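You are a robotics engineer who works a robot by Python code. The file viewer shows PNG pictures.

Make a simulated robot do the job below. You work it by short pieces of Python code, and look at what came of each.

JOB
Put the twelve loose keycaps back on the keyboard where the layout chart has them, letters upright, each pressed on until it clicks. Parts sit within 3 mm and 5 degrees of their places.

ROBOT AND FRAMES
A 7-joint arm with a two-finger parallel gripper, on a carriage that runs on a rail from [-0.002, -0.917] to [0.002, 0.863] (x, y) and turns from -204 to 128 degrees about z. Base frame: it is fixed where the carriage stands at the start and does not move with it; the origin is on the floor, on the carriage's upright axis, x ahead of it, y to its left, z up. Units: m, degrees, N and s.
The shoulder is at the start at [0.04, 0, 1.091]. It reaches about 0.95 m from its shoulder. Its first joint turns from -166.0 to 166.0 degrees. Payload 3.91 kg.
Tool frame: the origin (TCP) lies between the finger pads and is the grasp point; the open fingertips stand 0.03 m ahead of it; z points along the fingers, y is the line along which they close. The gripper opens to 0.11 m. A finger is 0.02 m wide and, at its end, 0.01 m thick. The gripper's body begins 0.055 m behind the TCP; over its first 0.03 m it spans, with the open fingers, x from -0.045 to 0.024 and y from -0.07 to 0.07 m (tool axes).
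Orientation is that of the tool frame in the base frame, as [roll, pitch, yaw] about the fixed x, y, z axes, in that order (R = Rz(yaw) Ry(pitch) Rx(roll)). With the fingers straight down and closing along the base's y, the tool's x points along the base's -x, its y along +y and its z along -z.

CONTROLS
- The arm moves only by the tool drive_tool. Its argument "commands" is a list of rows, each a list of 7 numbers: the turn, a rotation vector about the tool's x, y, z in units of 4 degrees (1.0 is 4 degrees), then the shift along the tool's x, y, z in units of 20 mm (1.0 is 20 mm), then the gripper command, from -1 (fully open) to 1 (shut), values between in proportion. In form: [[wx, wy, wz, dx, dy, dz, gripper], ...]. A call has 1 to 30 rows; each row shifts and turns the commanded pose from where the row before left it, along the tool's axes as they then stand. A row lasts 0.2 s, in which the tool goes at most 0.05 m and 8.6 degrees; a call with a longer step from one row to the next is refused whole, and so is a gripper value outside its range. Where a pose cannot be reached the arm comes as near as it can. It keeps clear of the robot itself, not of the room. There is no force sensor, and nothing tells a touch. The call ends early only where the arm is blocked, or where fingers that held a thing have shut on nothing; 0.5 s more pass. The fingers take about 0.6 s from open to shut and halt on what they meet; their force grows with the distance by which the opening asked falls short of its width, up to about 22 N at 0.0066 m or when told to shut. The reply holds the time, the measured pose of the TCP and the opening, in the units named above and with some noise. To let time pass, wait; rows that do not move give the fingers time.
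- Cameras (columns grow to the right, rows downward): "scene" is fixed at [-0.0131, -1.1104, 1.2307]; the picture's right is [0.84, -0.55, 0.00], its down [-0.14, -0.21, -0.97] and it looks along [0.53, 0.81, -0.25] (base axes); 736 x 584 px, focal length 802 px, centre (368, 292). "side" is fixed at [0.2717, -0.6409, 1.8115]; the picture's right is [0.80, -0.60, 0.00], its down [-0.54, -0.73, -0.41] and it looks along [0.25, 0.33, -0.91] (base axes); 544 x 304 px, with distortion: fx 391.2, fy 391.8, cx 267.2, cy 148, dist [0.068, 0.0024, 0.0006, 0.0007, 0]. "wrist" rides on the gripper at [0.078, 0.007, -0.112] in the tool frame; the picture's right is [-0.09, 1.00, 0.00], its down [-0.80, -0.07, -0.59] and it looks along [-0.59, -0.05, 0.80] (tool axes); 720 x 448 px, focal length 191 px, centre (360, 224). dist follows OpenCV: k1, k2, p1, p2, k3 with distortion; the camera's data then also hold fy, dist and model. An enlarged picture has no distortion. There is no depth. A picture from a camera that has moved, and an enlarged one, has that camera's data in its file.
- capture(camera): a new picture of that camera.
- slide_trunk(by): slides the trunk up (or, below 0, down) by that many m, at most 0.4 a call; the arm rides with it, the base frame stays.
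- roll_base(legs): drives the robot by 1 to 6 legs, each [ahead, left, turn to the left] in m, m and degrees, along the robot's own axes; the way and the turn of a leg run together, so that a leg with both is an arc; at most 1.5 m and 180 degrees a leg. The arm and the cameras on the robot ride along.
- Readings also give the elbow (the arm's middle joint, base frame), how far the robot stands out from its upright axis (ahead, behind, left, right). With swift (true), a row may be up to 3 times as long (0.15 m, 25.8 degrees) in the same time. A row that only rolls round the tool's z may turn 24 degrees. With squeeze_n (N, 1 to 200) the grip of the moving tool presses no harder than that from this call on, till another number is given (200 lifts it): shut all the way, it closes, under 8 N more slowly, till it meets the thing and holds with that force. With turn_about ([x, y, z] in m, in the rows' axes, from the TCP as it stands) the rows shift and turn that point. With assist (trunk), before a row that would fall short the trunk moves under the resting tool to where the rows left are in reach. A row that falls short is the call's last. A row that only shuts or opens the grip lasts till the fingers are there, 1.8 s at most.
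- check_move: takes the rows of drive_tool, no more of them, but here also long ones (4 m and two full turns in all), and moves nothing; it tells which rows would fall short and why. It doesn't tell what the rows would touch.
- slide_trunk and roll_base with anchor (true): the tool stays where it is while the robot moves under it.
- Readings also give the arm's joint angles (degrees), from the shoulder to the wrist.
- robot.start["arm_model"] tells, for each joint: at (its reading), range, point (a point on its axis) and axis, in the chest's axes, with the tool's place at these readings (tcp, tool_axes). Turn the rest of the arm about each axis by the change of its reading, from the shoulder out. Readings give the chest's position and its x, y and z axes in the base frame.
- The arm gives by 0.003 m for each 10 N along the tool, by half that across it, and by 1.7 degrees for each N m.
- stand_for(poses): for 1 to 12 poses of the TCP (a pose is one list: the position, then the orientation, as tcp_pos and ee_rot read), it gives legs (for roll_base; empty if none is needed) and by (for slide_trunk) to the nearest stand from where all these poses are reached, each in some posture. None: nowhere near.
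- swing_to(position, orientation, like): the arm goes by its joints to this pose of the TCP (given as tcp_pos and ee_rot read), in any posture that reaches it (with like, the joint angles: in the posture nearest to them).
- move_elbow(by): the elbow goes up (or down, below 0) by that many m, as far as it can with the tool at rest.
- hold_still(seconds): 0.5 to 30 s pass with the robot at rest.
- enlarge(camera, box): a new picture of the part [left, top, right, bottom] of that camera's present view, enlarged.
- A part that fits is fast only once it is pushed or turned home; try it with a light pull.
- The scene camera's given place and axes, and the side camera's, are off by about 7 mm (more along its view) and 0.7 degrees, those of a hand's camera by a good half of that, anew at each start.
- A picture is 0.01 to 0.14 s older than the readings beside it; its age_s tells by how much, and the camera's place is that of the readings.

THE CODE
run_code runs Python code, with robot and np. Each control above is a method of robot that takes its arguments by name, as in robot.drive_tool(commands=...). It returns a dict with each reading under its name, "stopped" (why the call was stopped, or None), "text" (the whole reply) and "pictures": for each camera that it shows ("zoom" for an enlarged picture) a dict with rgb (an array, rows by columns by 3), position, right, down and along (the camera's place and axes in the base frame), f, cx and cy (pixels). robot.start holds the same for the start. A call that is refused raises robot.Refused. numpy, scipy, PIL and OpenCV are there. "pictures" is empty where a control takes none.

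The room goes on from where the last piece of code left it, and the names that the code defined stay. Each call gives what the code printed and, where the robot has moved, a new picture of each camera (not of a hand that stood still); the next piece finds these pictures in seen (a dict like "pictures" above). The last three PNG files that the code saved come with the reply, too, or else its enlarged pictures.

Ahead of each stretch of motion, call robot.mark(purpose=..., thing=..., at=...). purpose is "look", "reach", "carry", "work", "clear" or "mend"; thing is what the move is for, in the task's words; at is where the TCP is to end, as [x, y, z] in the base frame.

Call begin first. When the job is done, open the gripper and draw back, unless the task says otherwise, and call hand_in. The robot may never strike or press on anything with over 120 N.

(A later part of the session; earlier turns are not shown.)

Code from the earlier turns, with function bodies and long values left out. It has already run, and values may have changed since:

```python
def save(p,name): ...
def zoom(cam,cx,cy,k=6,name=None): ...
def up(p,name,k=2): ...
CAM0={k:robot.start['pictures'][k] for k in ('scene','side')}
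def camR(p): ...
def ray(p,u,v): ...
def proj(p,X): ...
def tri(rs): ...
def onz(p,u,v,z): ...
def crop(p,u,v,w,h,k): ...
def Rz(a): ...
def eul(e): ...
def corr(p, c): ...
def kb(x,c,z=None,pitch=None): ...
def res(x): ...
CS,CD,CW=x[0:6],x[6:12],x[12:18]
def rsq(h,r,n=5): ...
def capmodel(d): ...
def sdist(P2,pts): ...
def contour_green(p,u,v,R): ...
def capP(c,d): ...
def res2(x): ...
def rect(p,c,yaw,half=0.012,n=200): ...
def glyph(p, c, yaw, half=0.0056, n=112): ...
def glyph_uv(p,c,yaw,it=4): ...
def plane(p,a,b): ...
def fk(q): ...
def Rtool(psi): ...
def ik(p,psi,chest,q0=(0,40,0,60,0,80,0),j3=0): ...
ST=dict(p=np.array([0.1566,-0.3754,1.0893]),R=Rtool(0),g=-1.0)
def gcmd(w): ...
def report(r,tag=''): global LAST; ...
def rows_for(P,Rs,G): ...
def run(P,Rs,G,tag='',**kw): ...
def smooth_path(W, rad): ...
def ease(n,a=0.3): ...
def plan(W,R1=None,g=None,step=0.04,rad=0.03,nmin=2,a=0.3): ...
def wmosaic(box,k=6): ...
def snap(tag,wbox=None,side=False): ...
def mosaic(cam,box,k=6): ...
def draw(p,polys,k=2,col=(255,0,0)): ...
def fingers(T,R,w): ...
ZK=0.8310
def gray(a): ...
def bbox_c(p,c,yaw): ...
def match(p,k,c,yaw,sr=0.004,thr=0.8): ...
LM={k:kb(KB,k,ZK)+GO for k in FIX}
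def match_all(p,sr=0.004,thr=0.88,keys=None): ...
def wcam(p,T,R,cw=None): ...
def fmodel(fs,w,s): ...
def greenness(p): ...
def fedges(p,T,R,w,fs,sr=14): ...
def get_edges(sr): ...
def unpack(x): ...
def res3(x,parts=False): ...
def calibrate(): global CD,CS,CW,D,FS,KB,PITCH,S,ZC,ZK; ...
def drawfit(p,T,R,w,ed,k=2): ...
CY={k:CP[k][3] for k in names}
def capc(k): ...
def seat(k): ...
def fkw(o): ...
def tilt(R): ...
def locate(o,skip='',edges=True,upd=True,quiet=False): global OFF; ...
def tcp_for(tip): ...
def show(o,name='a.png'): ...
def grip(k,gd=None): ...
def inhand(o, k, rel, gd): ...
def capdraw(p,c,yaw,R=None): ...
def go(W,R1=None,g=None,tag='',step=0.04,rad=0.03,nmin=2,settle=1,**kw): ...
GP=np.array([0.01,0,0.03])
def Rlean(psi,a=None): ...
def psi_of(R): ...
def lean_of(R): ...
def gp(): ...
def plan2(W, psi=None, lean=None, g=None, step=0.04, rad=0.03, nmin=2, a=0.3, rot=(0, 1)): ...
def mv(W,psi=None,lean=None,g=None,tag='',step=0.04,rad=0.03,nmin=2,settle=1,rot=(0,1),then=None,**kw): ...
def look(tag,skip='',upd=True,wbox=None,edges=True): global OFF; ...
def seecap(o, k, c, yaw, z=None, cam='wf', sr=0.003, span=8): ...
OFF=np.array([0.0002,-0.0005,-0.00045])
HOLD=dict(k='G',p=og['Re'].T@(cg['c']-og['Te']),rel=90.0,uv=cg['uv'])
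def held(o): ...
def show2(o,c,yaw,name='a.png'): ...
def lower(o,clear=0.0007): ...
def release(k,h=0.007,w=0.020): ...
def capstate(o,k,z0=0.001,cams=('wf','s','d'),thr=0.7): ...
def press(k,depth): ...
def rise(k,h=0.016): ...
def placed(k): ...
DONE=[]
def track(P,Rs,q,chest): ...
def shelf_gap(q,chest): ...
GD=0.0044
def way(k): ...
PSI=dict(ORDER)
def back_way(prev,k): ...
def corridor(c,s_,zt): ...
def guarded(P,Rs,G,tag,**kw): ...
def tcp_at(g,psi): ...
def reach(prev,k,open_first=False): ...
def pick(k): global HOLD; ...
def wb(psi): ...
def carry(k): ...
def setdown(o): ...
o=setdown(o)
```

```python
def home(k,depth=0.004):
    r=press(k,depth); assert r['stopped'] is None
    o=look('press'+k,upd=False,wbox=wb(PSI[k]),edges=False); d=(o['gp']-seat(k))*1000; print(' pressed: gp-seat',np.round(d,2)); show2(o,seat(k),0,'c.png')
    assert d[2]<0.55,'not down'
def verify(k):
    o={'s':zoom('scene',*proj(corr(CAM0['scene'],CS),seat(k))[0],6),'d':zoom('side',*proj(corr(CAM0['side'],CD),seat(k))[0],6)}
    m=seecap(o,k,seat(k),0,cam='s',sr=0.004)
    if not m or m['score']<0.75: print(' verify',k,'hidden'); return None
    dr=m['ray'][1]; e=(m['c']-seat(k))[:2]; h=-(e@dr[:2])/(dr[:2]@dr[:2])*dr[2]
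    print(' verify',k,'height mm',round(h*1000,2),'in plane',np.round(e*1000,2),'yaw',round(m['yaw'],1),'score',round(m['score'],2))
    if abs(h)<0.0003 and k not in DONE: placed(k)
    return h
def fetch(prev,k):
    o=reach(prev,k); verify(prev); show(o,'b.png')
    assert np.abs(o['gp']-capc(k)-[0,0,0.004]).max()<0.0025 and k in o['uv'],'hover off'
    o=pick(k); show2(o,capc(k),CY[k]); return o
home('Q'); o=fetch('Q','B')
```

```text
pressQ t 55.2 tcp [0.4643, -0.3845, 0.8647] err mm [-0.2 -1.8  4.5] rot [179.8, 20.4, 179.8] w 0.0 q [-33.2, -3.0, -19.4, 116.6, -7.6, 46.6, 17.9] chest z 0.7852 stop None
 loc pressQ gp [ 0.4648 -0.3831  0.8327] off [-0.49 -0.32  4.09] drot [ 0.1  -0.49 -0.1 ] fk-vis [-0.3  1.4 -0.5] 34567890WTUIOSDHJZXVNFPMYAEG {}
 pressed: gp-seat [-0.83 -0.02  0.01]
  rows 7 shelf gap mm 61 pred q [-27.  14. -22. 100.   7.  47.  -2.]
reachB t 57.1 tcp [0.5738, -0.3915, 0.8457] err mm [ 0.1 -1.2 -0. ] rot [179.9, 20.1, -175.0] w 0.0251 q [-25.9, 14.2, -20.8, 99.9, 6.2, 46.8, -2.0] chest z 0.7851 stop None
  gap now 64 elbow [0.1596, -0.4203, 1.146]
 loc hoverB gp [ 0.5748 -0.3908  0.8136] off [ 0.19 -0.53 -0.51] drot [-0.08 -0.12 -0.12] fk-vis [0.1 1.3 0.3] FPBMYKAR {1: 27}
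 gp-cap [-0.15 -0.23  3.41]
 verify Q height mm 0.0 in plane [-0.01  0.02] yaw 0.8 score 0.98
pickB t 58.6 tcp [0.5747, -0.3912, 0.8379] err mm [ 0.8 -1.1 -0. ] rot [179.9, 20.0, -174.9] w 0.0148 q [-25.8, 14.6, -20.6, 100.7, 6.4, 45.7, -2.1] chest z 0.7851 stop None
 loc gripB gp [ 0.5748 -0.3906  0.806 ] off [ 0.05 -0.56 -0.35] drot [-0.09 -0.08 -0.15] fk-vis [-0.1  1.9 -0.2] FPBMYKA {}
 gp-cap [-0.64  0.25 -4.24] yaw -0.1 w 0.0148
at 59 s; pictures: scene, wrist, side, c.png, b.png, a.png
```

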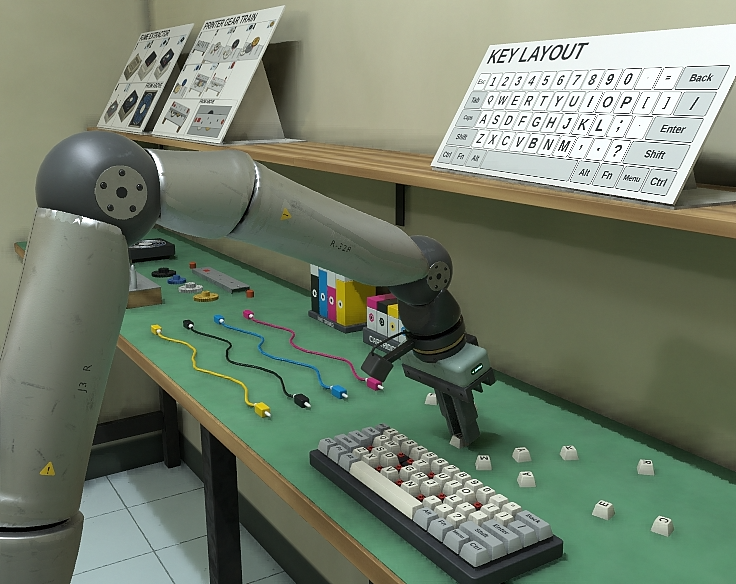

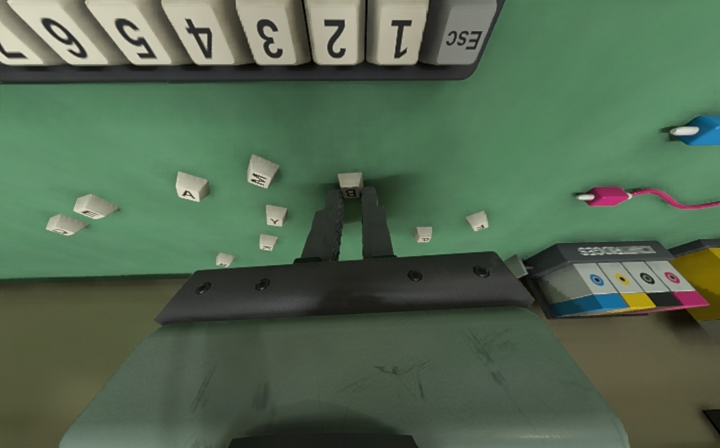

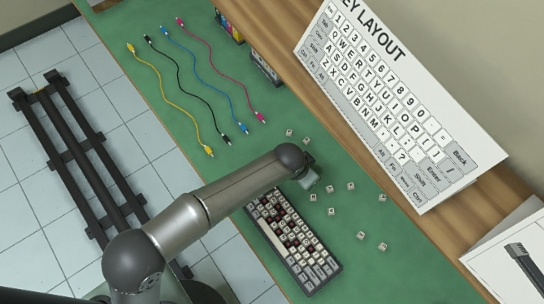

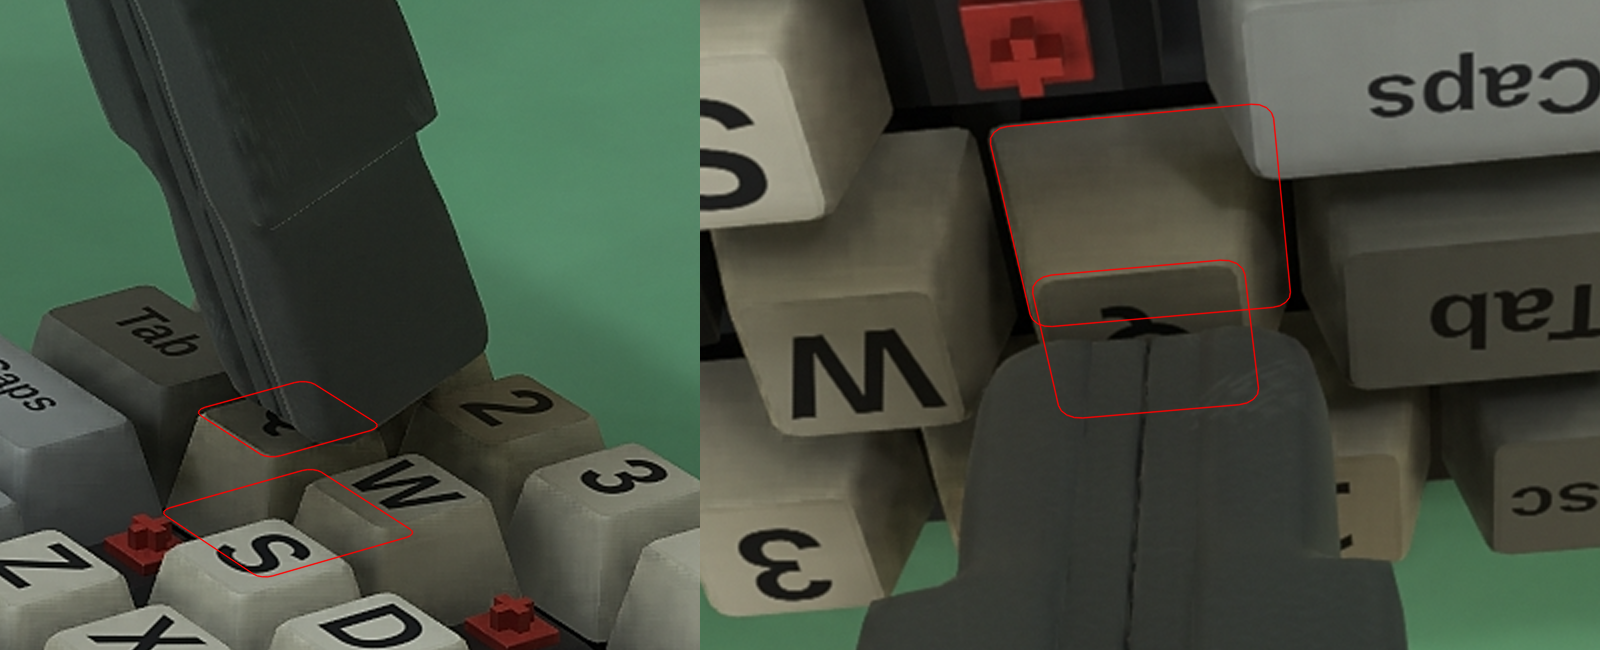

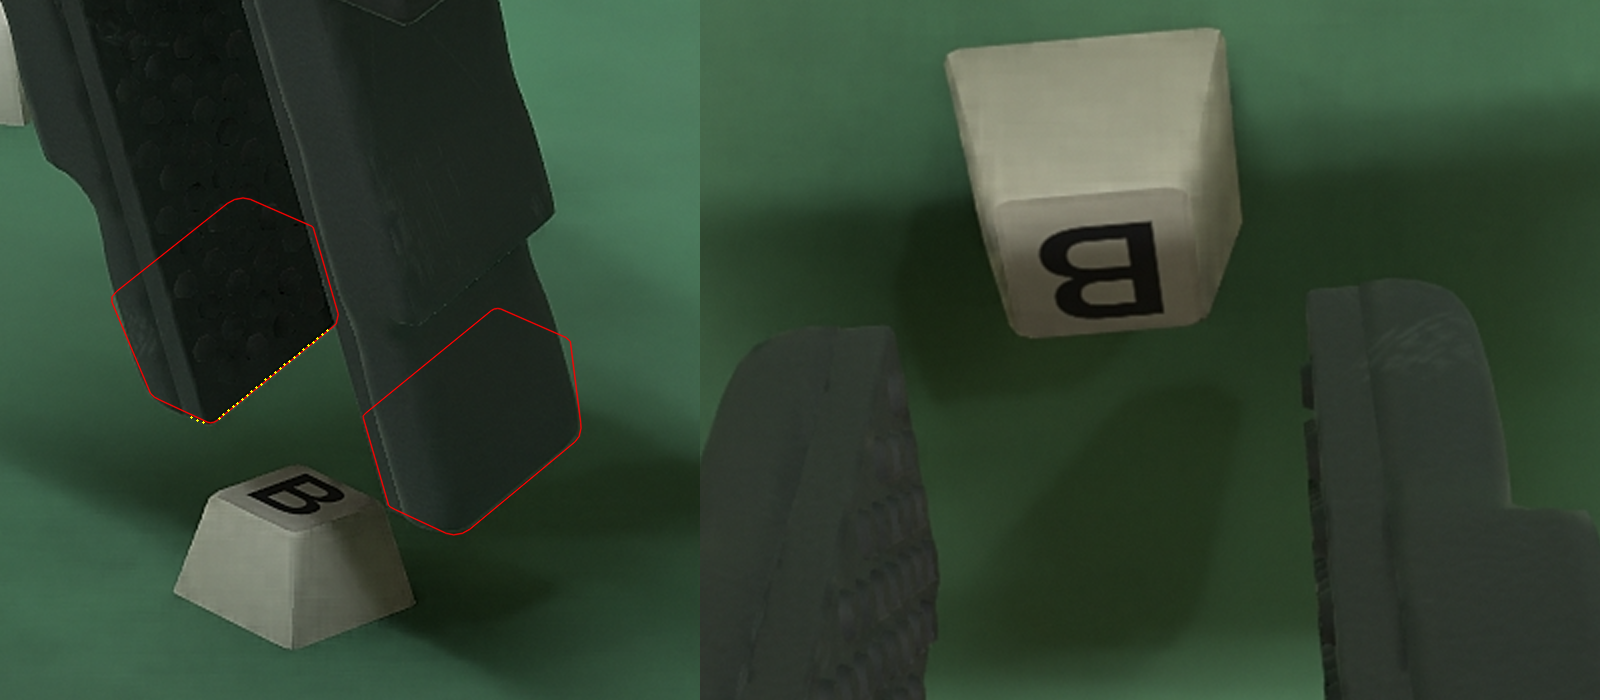

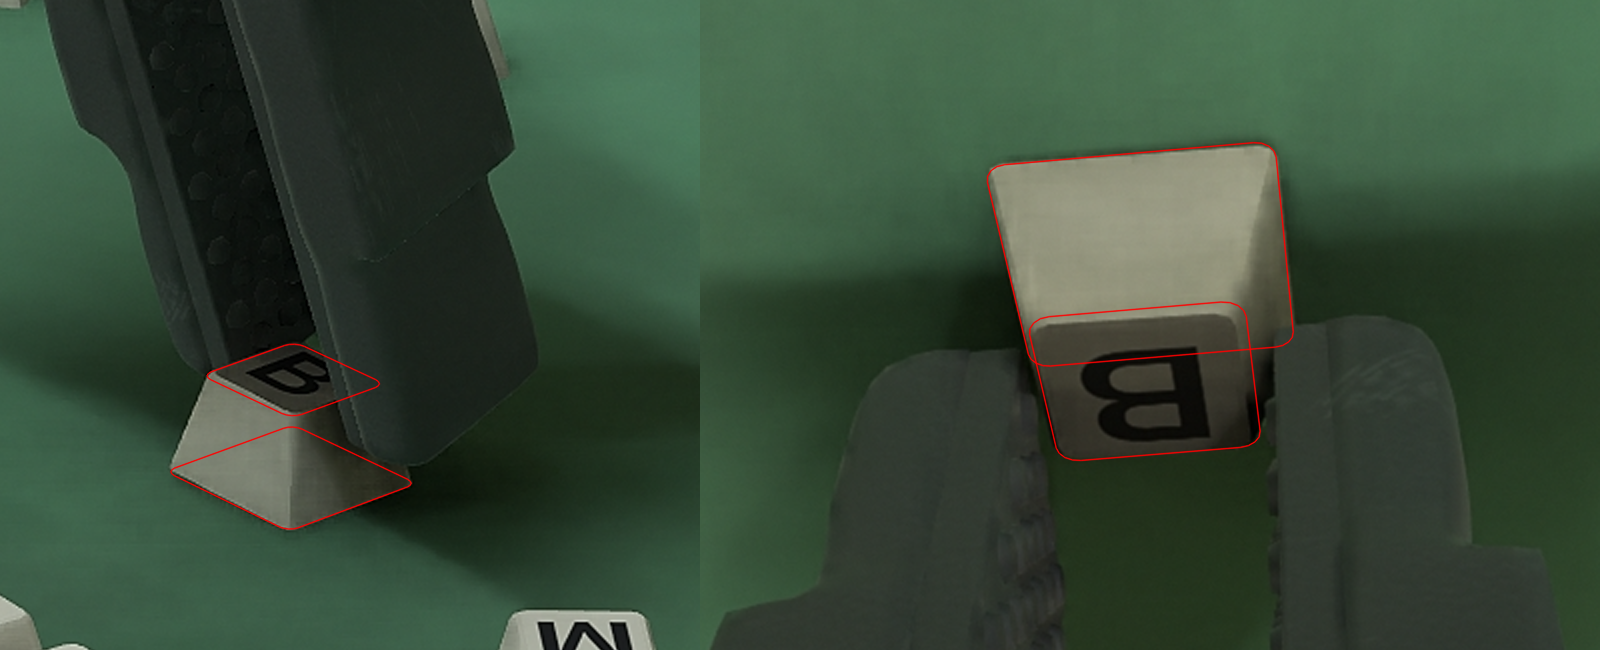

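```python
def bring(k):
    o=carry(k); m=o['held']; show2(o,o['Te']+o['Re']@HOLD['p'],0,'b.png')
    assert m and np.abs(m['uv']-HOLD['uv']).max()<3 and abs(m['yaw'])<3.5 and len(o['uv'])>=5,'cap moved in hand'
    return setdown(o)
o=bring('B')
```

```text
rows 13 shelf gap mm 62 pred q [-25. -11. -23. 122.  -7.  48.   5.]
carryB t 61.4 tcp [0.4271, -0.4741, 0.8717] err mm [ 0.8 -1.3 -1.1] rot [-179.8, 19.9, -179.9] w 0.0149 q [-26.9, -11.1, -24.7, 122.2, -7.2, 48.1, 5.5] chest z 0.7853 stop None
  gap now 190 elbow [0.0101, -0.4984, 1.1642]
 loc overSeatB gp [ 0.4276 -0.4743  0.8404] off [ 0.34 -1.56 -0.79] drot [-0.28  0.04  0.03] fk-vis [0.7 0.9 0. ] 12340=WO[]SDL;ZXVN?FEQ {}
 held B drift px [ 0.3 -0.1] pred-seat [ 0.78 -1.32 11.96] seen-seat [ 0.76 -1.28 11.96] yaw 0.1 score 0.97
lowerB t 62.1 tcp [0.4273, -0.472, 0.867] err mm [ 1.7 -0.5  0.8] rot [-179.8, 19.9, -179.9] w 0.0149 q [-26.9, -10.9, -24.5, 123.1, -7.2, 47.1, 5.9] chest z 0.7853 stop None
 loc lowB gp [ 0.4267 -0.4721  0.8336] off [ 0.24 -0.67 -0.93] drot [-0.29  0.08  0.03] fk-vis [0.6 1.  0.4] 12340=WO[]SDL;ZX?EQ {}
 held B drift px [ 0.3 -0.1] pred-seat [-0.1   0.88  5.2 ] seen-seat [-0.12  0.92  5.2 ] yaw 0.1 score 0.97
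Traceback (most recent call last):
  File "code38", line 6, in <module>
    o=bring('B')
  File "code38", line 5, in bring
    return setdown(o)
  File "code36", line 7, in setdown
    assert np.abs(d[:2]).max()<0.0009,'off centre'
           ^^^^^^^^^^^^^^^^^^^^^^^^^^
AssertionError: off centre
at 62 s; pictures: scene, wrist, side, b.png
```

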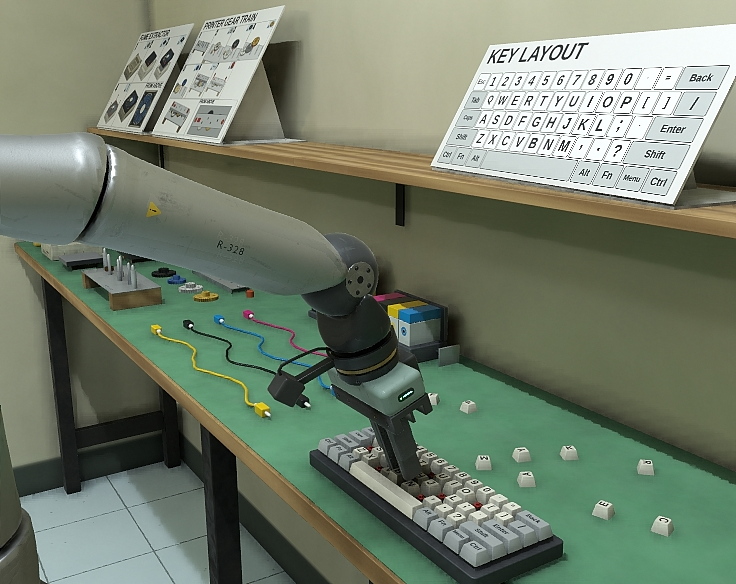

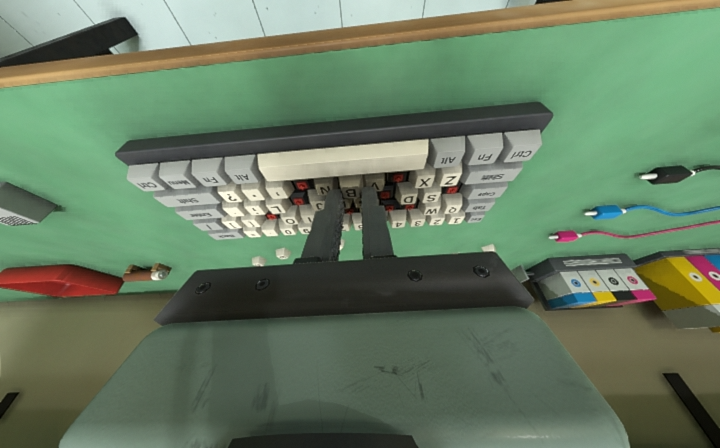

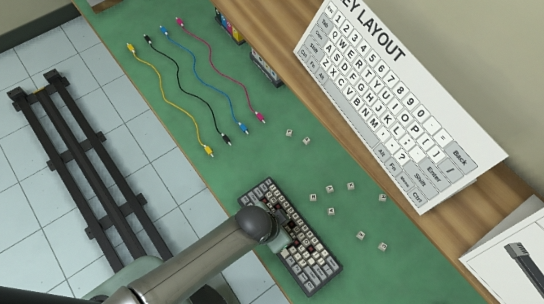

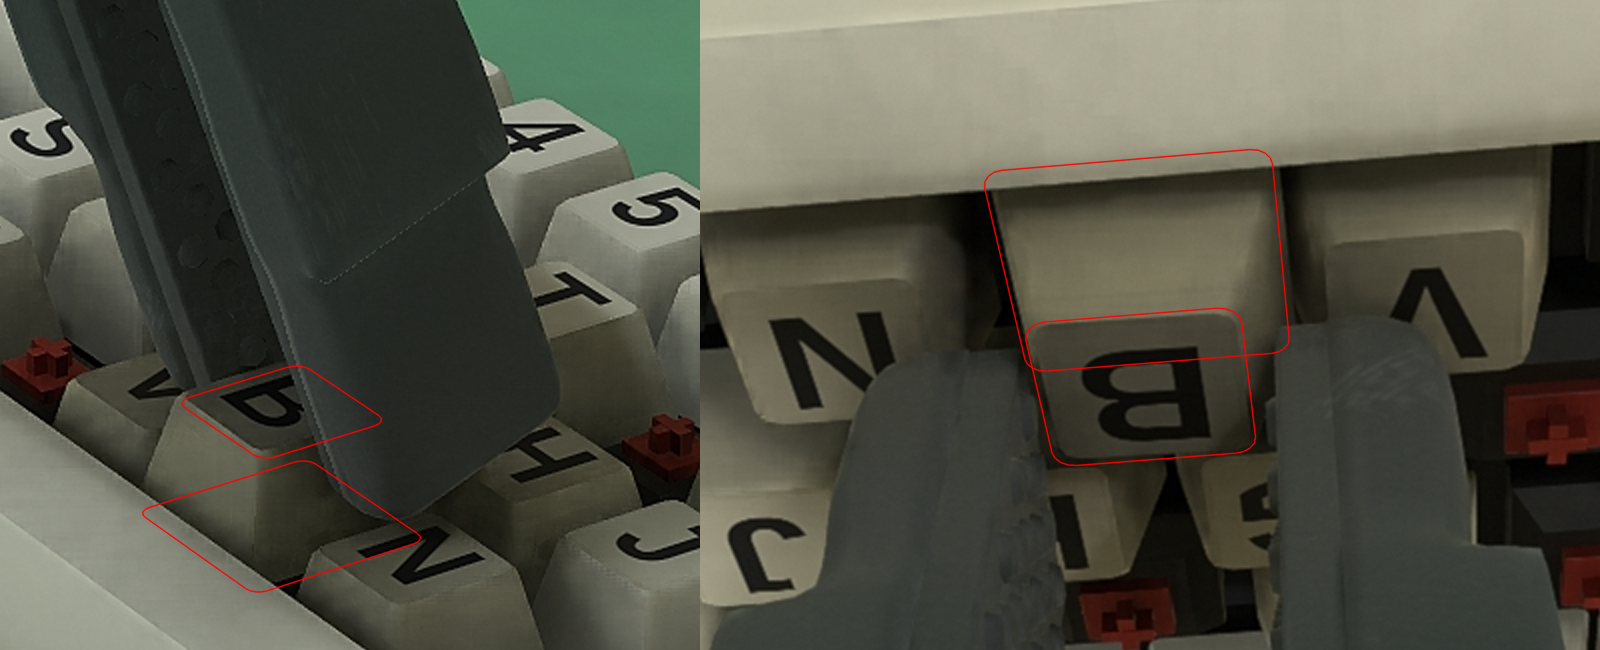

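```python
def release(k,h=0.005,w=0.020,nudge=None):
    robot.mark(purpose='clear',thing='keycap '+k,at=[float(v) for v in seat(k)+[0,0,h]-ST['R']@GP])
    P,Rs,G=plan2([seat(k)+[0,0,h]],g=gcmd(w),step=0.008,nmin=1)
    p0=ST['p'] if nudge is None else ST['p']+np.r_[nudge,0]
    P,Rs,G=[p0]+P+[P[-1]],[ST['R']]+Rs+[Rs[-1]],[G[0]]+G+[G[-1]]
    if nudge is not None: P,Rs,G=[p0]+P,[ST['R']]+Rs,[1.0]+G
    return run(P,Rs,G,'release'+k)
TYP=np.array([0.00045,-0.00075,-0.0006])
def lower(o,clear=0.001):
    global OFF
    k=HOLD['k']; c=o['Te']+o['Re']@HOLD['p']; d=seat(k)-c; tgt=np.r_[o['gp'][:2]+d[:2],ZK+clear]
    OFF=0.5*(OFF+TYP)
    return mv([tgt],tag='lower'+k,step=0.005,nmin=2,settle=1)
def letgo(k,d):
    r=release(k,nudge=-0.75*d[:2] if np.abs(d[:2]).max()>0.0007 else None); assert r['stopped'] is None
    o=look('rel'+k,wbox=wb(PSI[k]),edges=False); o['cap']=capstate(o,k,0.0012); show2(o,seat(k)+[0,0,0.0012],0); return o
def setdown(o):
    k=HOLD['k']; psi=PSI[k]
    r=lower(o); assert r['stopped'] is None
    o=look('low'+k,wbox=wb(psi),edges=False); m=held(o); d=m['c']-seat(k)
    assert np.abs(d[:2]).max()<0.0015,'off centre'
    return letgo(k,d)
o=letgo('B',np.array([-0.0001,0.0009,0]))
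```

```text
releaseB t 63.2 tcp [0.4264, -0.4742, 0.8701] err mm [ 0.1 -1.6 -0.1] rot [179.7, 20.1, -180.0] w 0.0196 q [-26.9, -11.2, -24.7, 122.8, -6.7, 47.5, 5.2] chest z 0.7853 stop None
 loc relB gp [ 0.4269 -0.4736  0.838 ] off [-0.27 -0.92 -0.63] drot [ 0.14 -0.19  0.04] fk-vis [ 0.2  2.  -0.6] 123470=WO[]SDHL;ZXVN?FEQ {}
 cap B not matched
 cap B from seat mm [ 0.01 -0.24  1.2 ] miss [0. 0.] {'wf': (1.1, 0.99), 's': (1.1, 0.98)}
at 63 s; pictures: scene, wrist, side, a.png
```

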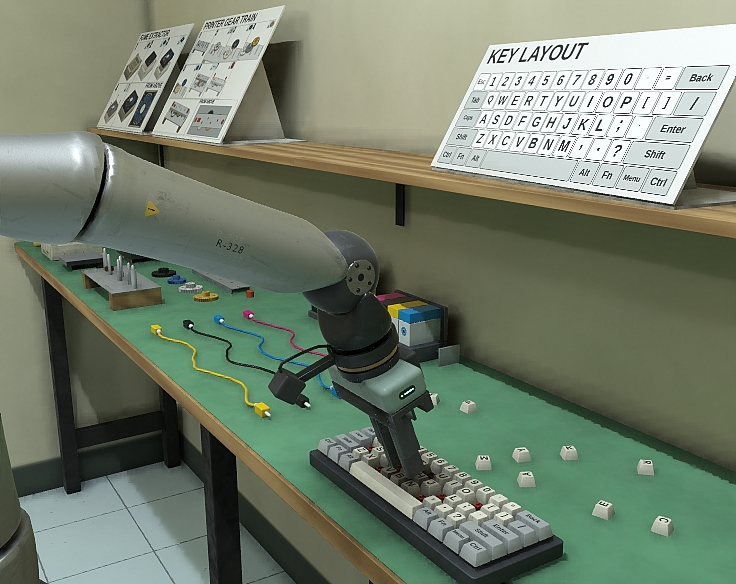

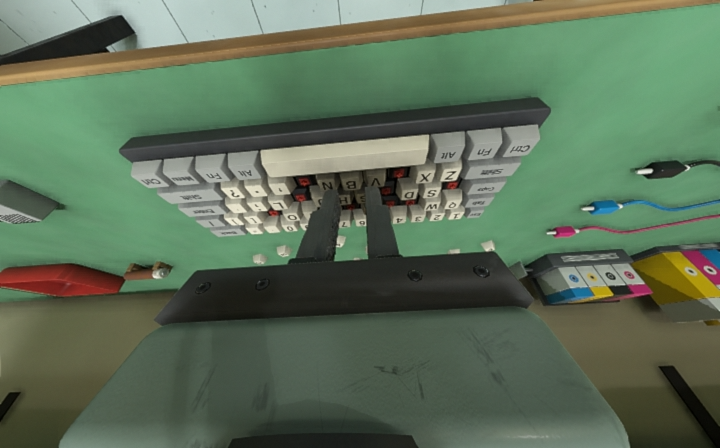

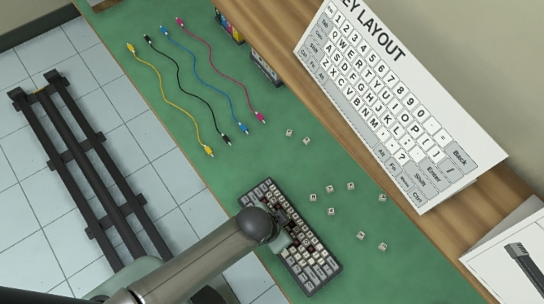

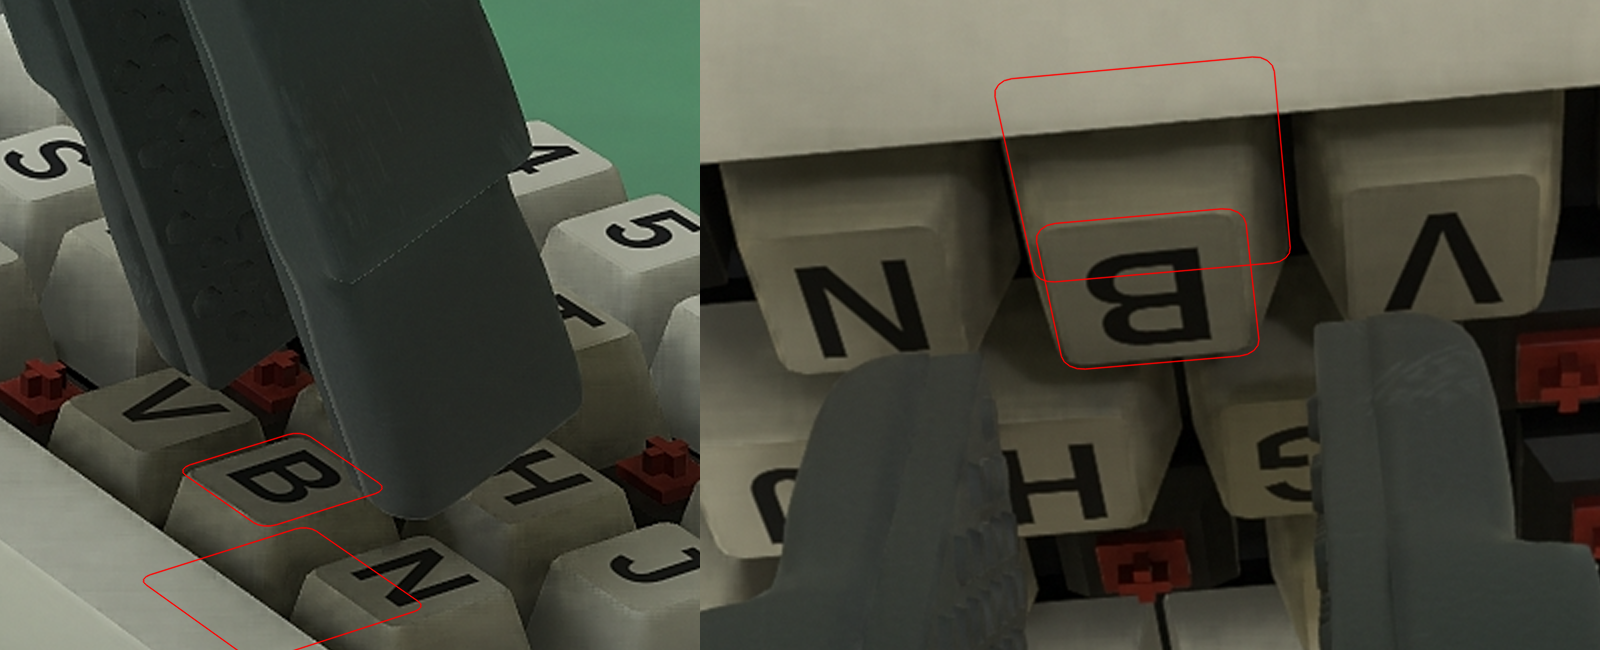

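```python
def home(k,depth=0.004):
    global OFF
    OFF=np.r_[0.5*(OFF+TYP)[:2],0]
    r=press(k,depth); assert r['stopped'] is None
    o=look('press'+k,upd=False,wbox=wb(PSI[k]),edges=False); d=(o['gp']-seat(k))*1000; print(' pressed: gp-seat',np.round(d,2))
    OFF=np.array([0.0002,-0.0005,-0.0005])
    if d[2]>=0.55: show2(o,seat(k),0,'c.png')
    assert d[2]<0.55,'not down'
def fetch(prev,k):
    o=reach(prev,k); verify(prev)
    ok=np.abs(o['gp']-capc(k)-[0,0,0.004]).max()<0.0025 and k in o['uv']
    if not ok: show(o,'b.png')
    assert ok,'hover off'
    o=pick(k); show2(o,capc(k),CY[k]); return o
home('B'); o=fetch('B','E')
```

```text
pressB t 65.6 tcp [0.4266, -0.4732, 0.8641] err mm [ 0.2 -0.7  3.8] rot [179.7, 20.4, -179.9] w 0.0 q [-26.8, -11.0, -24.8, 123.6, -6.7, 46.2, 5.2] chest z 0.7854 stop None
 loc pressB gp [ 0.4269 -0.4735  0.8327] off [-0.39 -0.98  4.  ] drot [ 0.18 -0.45  0.03] fk-vis [ 0.5  1.4 -0.6] 1234590=WIO[]SDJL;ZXVN?EQ {}
 pressed: gp-seat [-0.49 -0.14  0.  ]
  rows 11 shelf gap mm 44 pred q [ -9.  23. -35.  91.  30.  57. -53.]
reachE t 68.0 tcp [0.5934, -0.6027, 0.8464] err mm [ 0.4 -0.7  0.1] rot [180.0, 19.9, -163.8] w 0.0253 q [-7.7, 22.3, -33.6, 91.1, 29.5, 57.2, -52.1] chest z 0.7853 stop None
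  gap now 47 elbow [0.2131, -0.465, 1.1267]
 loc hoverE gp [ 0.5941 -0.6032  0.8148] off [ 0.23 -1.38  0.06] drot [-0.01  0.07 -0.32] fk-vis [0.9 2.5 0.4] YKAREC {1: 39}
 gp-cap [ 0.03 -0.88  4.56]
 verify B height mm -0.04 in plane [ 0.02 -0.1 ] yaw 1.1 score 0.99
pickE t 70.1 tcp [0.5928, -0.6009, 0.8368] err mm [-0.2  0.2 -0.6] rot [179.9, 19.8, -163.6] w 0.0149 q [-7.5, 22.6, -33.1, 92.2, 29.9, 55.9, -52.7] chest z 0.7853 stop None
 loc gripE gp [ 0.5939 -0.6017  0.8055] off [ 0.14 -0.77 -0.27] drot [ 0.01 -0.   -0.1 ] fk-vis [ 0.8  2.2 -0.1] YKAEC {1: 32}
 gp-cap [-0.12 -0.01 -4.73] yaw -0.2 w 0.0149
at 70 s; pictures: scene, wrist, side, a.png
```

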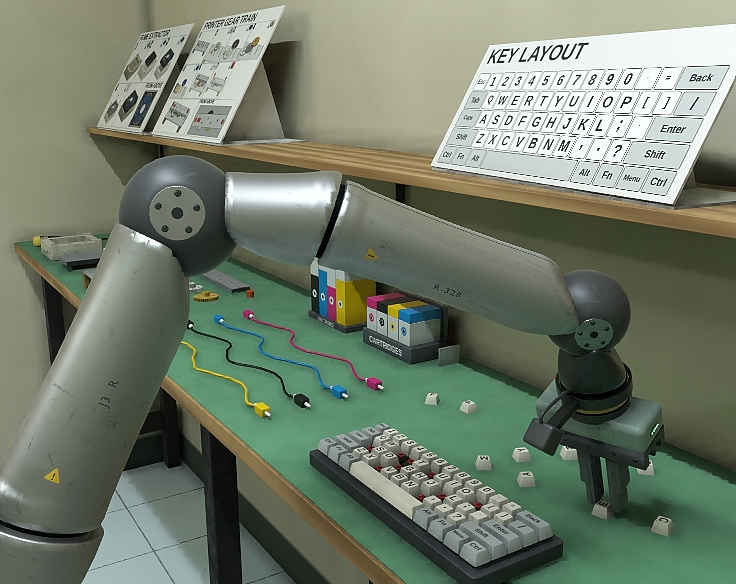

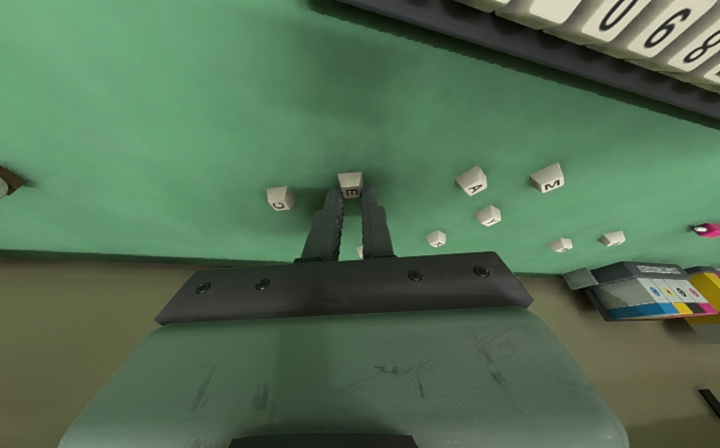

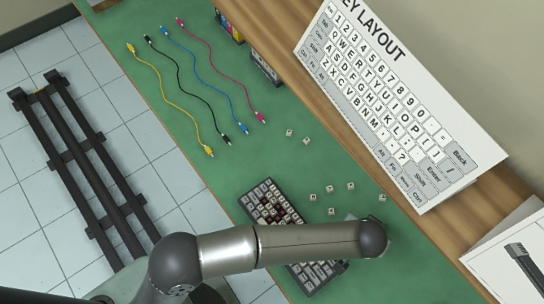

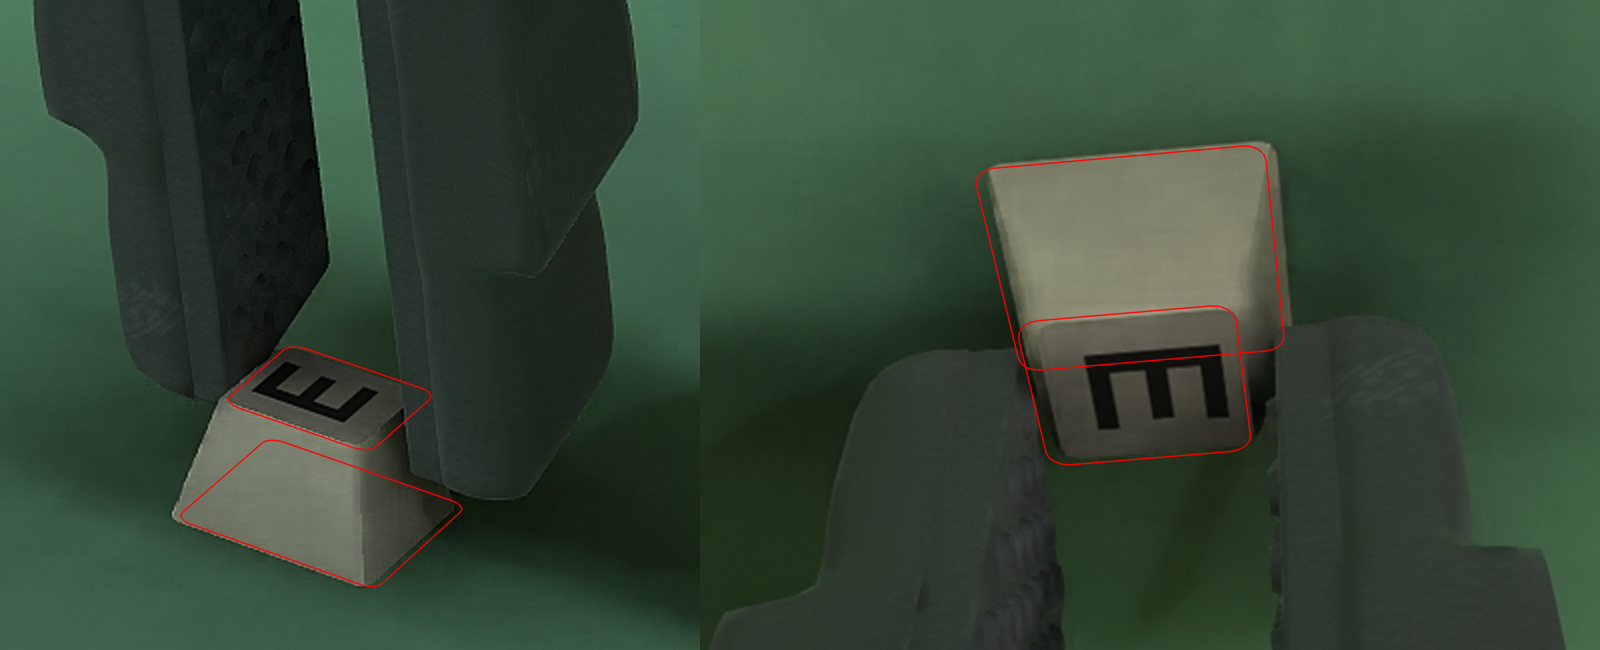

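```python
o=bring('E')
```

```text
rows 20 shelf gap mm 46 pred q [-66.  14. -59. 102.  -8.  73. 100.]
carryE t 74.3 tcp [0.4654, -0.4209, 0.872] err mm [ 0.1 -2.1 -0.2] rot [-180.0, 20.0, 90.1] w 0.0149 q [-69.0, 15.9, -63.8, 102.4, -5.9, 72.6, 97.6] chest z 0.7874 stop None
  gap now 85 elbow [0.1158, -0.3667, 1.1465]
 loc overSeatE gp [ 0.4654 -0.4201  0.8403] off [ 0.07 -0.39 -0.37] drot [-0.05  0.07 -0.02] fk-vis [0.2 1.9 1.4] 12WTSL;ZXMAQ {}
 held E drift px [-0.5 -1.7] pred-seat [-0.19  0.87 12.3 ] seen-seat [-0.21  1.17 12.3 ] yaw 0.8 score 0.83
lowerE t 75.2 tcp [0.4651, -0.4197, 0.8646] err mm [-0.2 -0.2 -1.2] rot [-180.0, 20.0, 90.1] w 0.0149 q [-68.7, 16.3, -63.5, 103.2, -5.7, 71.5, 97.5] chest z 0.7874 stop None
 loc lowE gp [ 0.4656 -0.4205  0.8335] off [ 0.29 -0.12 -0.66] drot [-0.05  0.06  0.03] fk-vis [0.2 2.3 1.2] 123WTSLZXMAQ {}
 held E drift px [-0.5 -1.7] pred-seat [0.03 0.45 5.55] seen-seat [0.   0.75 5.55] yaw 0.8 score 0.83
releaseE t 76.3 tcp [0.4658, -0.4199, 0.8699] err mm [ 0.5  0.2 -0.1] rot [179.9, 19.9, 90.0] w 0.0193 q [-68.9, 15.9, -63.7, 102.9, -5.9, 72.0, 97.6] chest z 0.7874 stop None
 loc relE gp [ 0.4651 -0.4212  0.8372] off [-0.15 -0.18 -1.13] drot [0.01 0.03 0.02] fk-vis [0.2 2.2 1.2] 12WTUIOSJL;ZXMAQ {}
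 cap E from seat mm [-0.01 -0.54  1.17] miss [0.05 0.05] {'wf': (0.6, 0.85), 'd': (0.3, 0.86)}
at 76 s; pictures: scene, wrist, side, b.png, a.png
```

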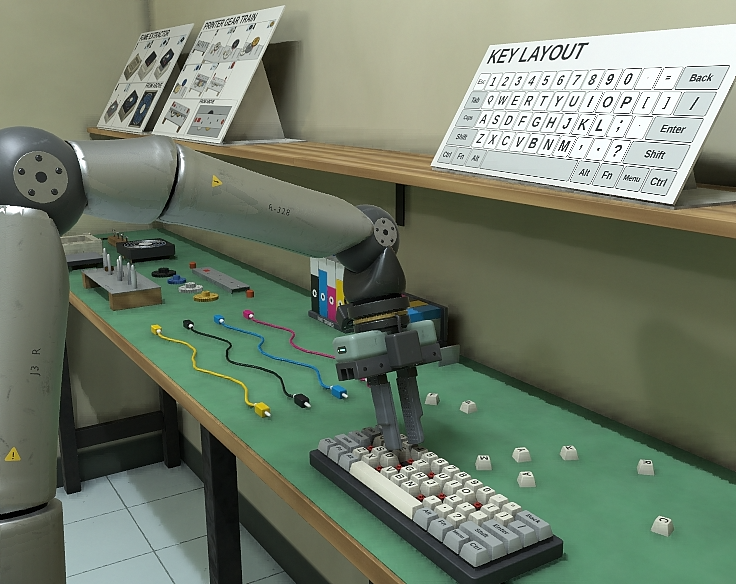

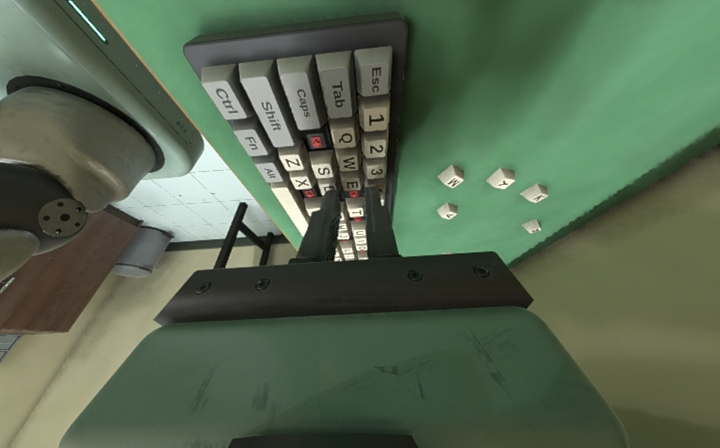

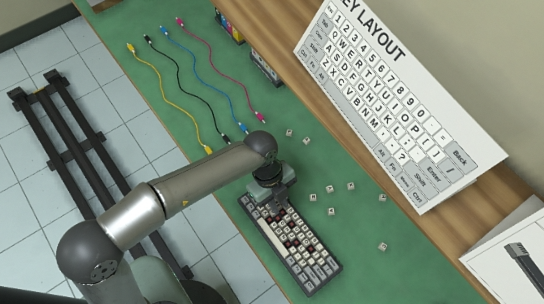

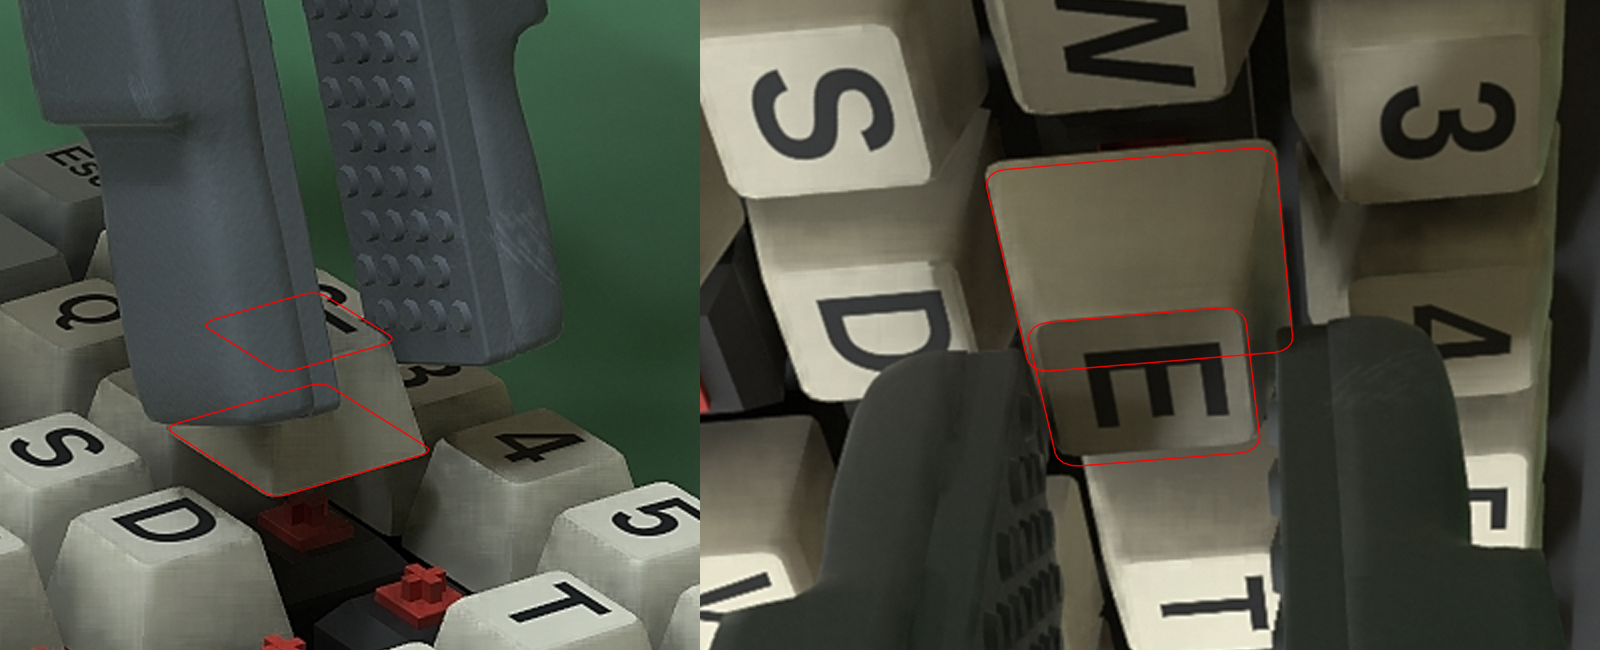

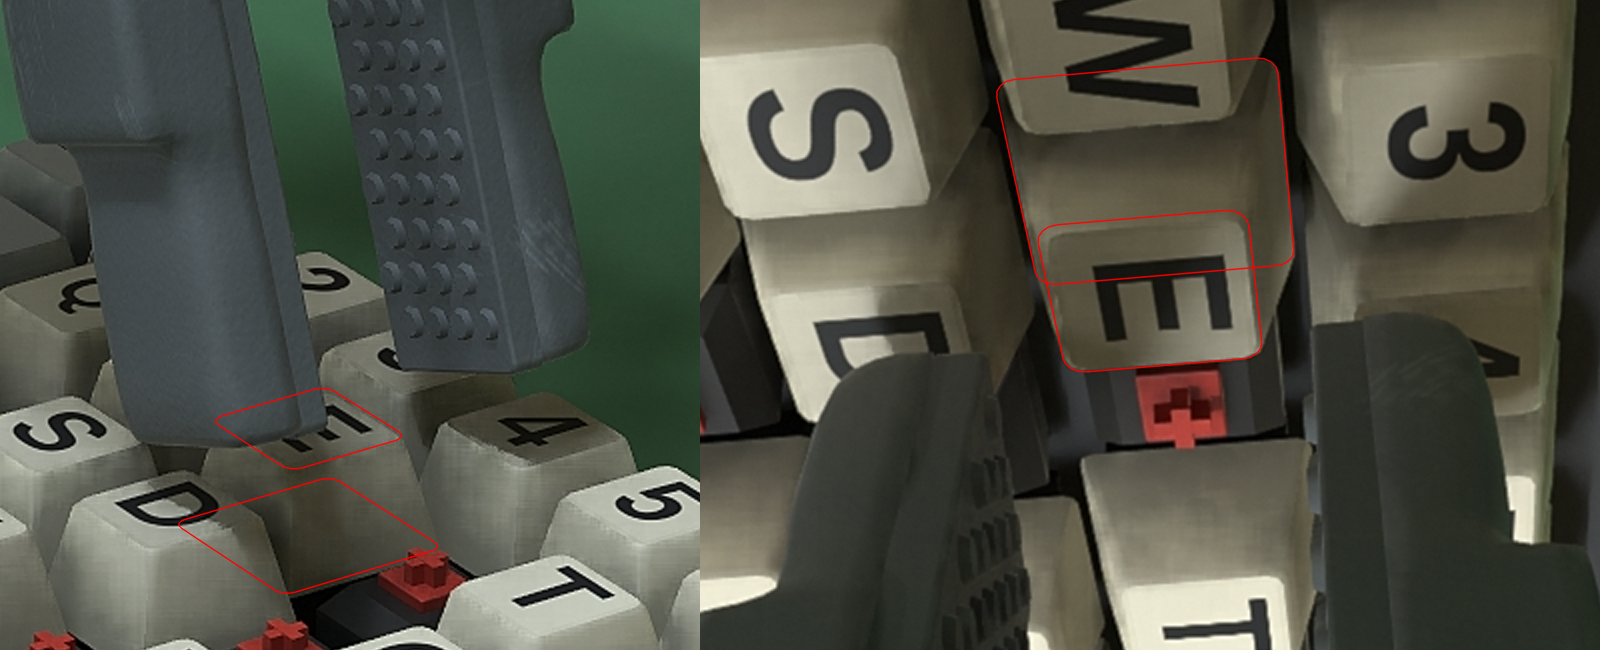

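```python
def letgo(k,d):
    r=release(k,nudge=-0.45*d[:2] if np.abs(d[:2]).max()>0.0008 else None); assert r['stopped'] is None
    o=look('rel'+k,wbox=wb(PSI[k]),edges=False); o['cap']=capstate(o,k,0.0012); show2(o,seat(k)+[0,0,0.0012],0); return o
_guarded=guarded
def guarded(P,Rs,G,tag,**kw):
    ch=np.array(LAST['chest position']); Q=track(P,Rs,LAST['joint angles'],ch)
    assert min((fk(x)[2][3]+ch)[2] for x in Q)>0.92,'elbow low'
    return _guarded(P,Rs,G,tag,**kw)
home('E'); o=fetch('E','M')
```

```text
pressE t 78.4 tcp [0.4648, -0.4206, 0.8644] err mm [-0.6 -0.8  4.1] rot [179.7, 19.9, 90.0] w 0.0003 q [-68.6, 16.2, -63.4, 103.4, -5.8, 71.2, 97.7] chest z 0.7875 stop None
 loc pressE gp [ 0.4651 -0.4211  0.8326] off [-0.32 -0.42  3.92] drot [-0.04 -0.07  0.01] fk-vis [0.5 2.1 1.2] 12356WSDZXVMAQ {}
 pressed: gp-seat [-0.47  0.04 -0.08]
  rows 12 shelf gap mm 61 pred q [-46.  18. -48. 101.   2.  51.  35.]
reachM t 81.0 tcp [0.5603, -0.4517, 0.8455] err mm [ 0.3 -0.1 -0.8] rot [-179.8, 20.0, 145.7] w 0.0252 q [-45.5, 17.7, -47.2, 100.6, 1.6, 50.8, 35.0] chest z 0.7874 stop None
  gap now 64 elbow [0.1575, -0.3847, 1.1434]
 loc hoverM gp [ 0.5608 -0.4521  0.8138] off [ 0.13  0.02 -0.93] drot [-0.28 -0.07 -0.09] fk-vis [0.6 3.2 1.3] 567890M {-1: 16, 1: 7}
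 gp-cap [-0.07  0.52  3.57]
 verify E height mm -0.08 in plane [-0.07 -0.15] yaw 0.0 score 0.99
pickM t 83.2 tcp [0.5597, -0.4534, 0.8388] err mm [-0.4 -1.2  0.5] rot [-179.8, 20.0, 145.5] w 0.0145 q [-45.1, 18.1, -46.9, 101.3, 1.9, 49.7, 34.9] chest z 0.7874 stop None
 loc gripM gp [ 0.5612 -0.453   0.8066] off [ 0.42 -0.38 -0.18] drot [-0.2  -0.17 -0.12] fk-vis [0.8 3.1 1.4] 56789M {-1: 18, 1: 8}
 gp-cap [-0.06  0.08 -3.65] yaw 0.4 w 0.0145
at 83 s; pictures: scene, wrist, side, a.png
```

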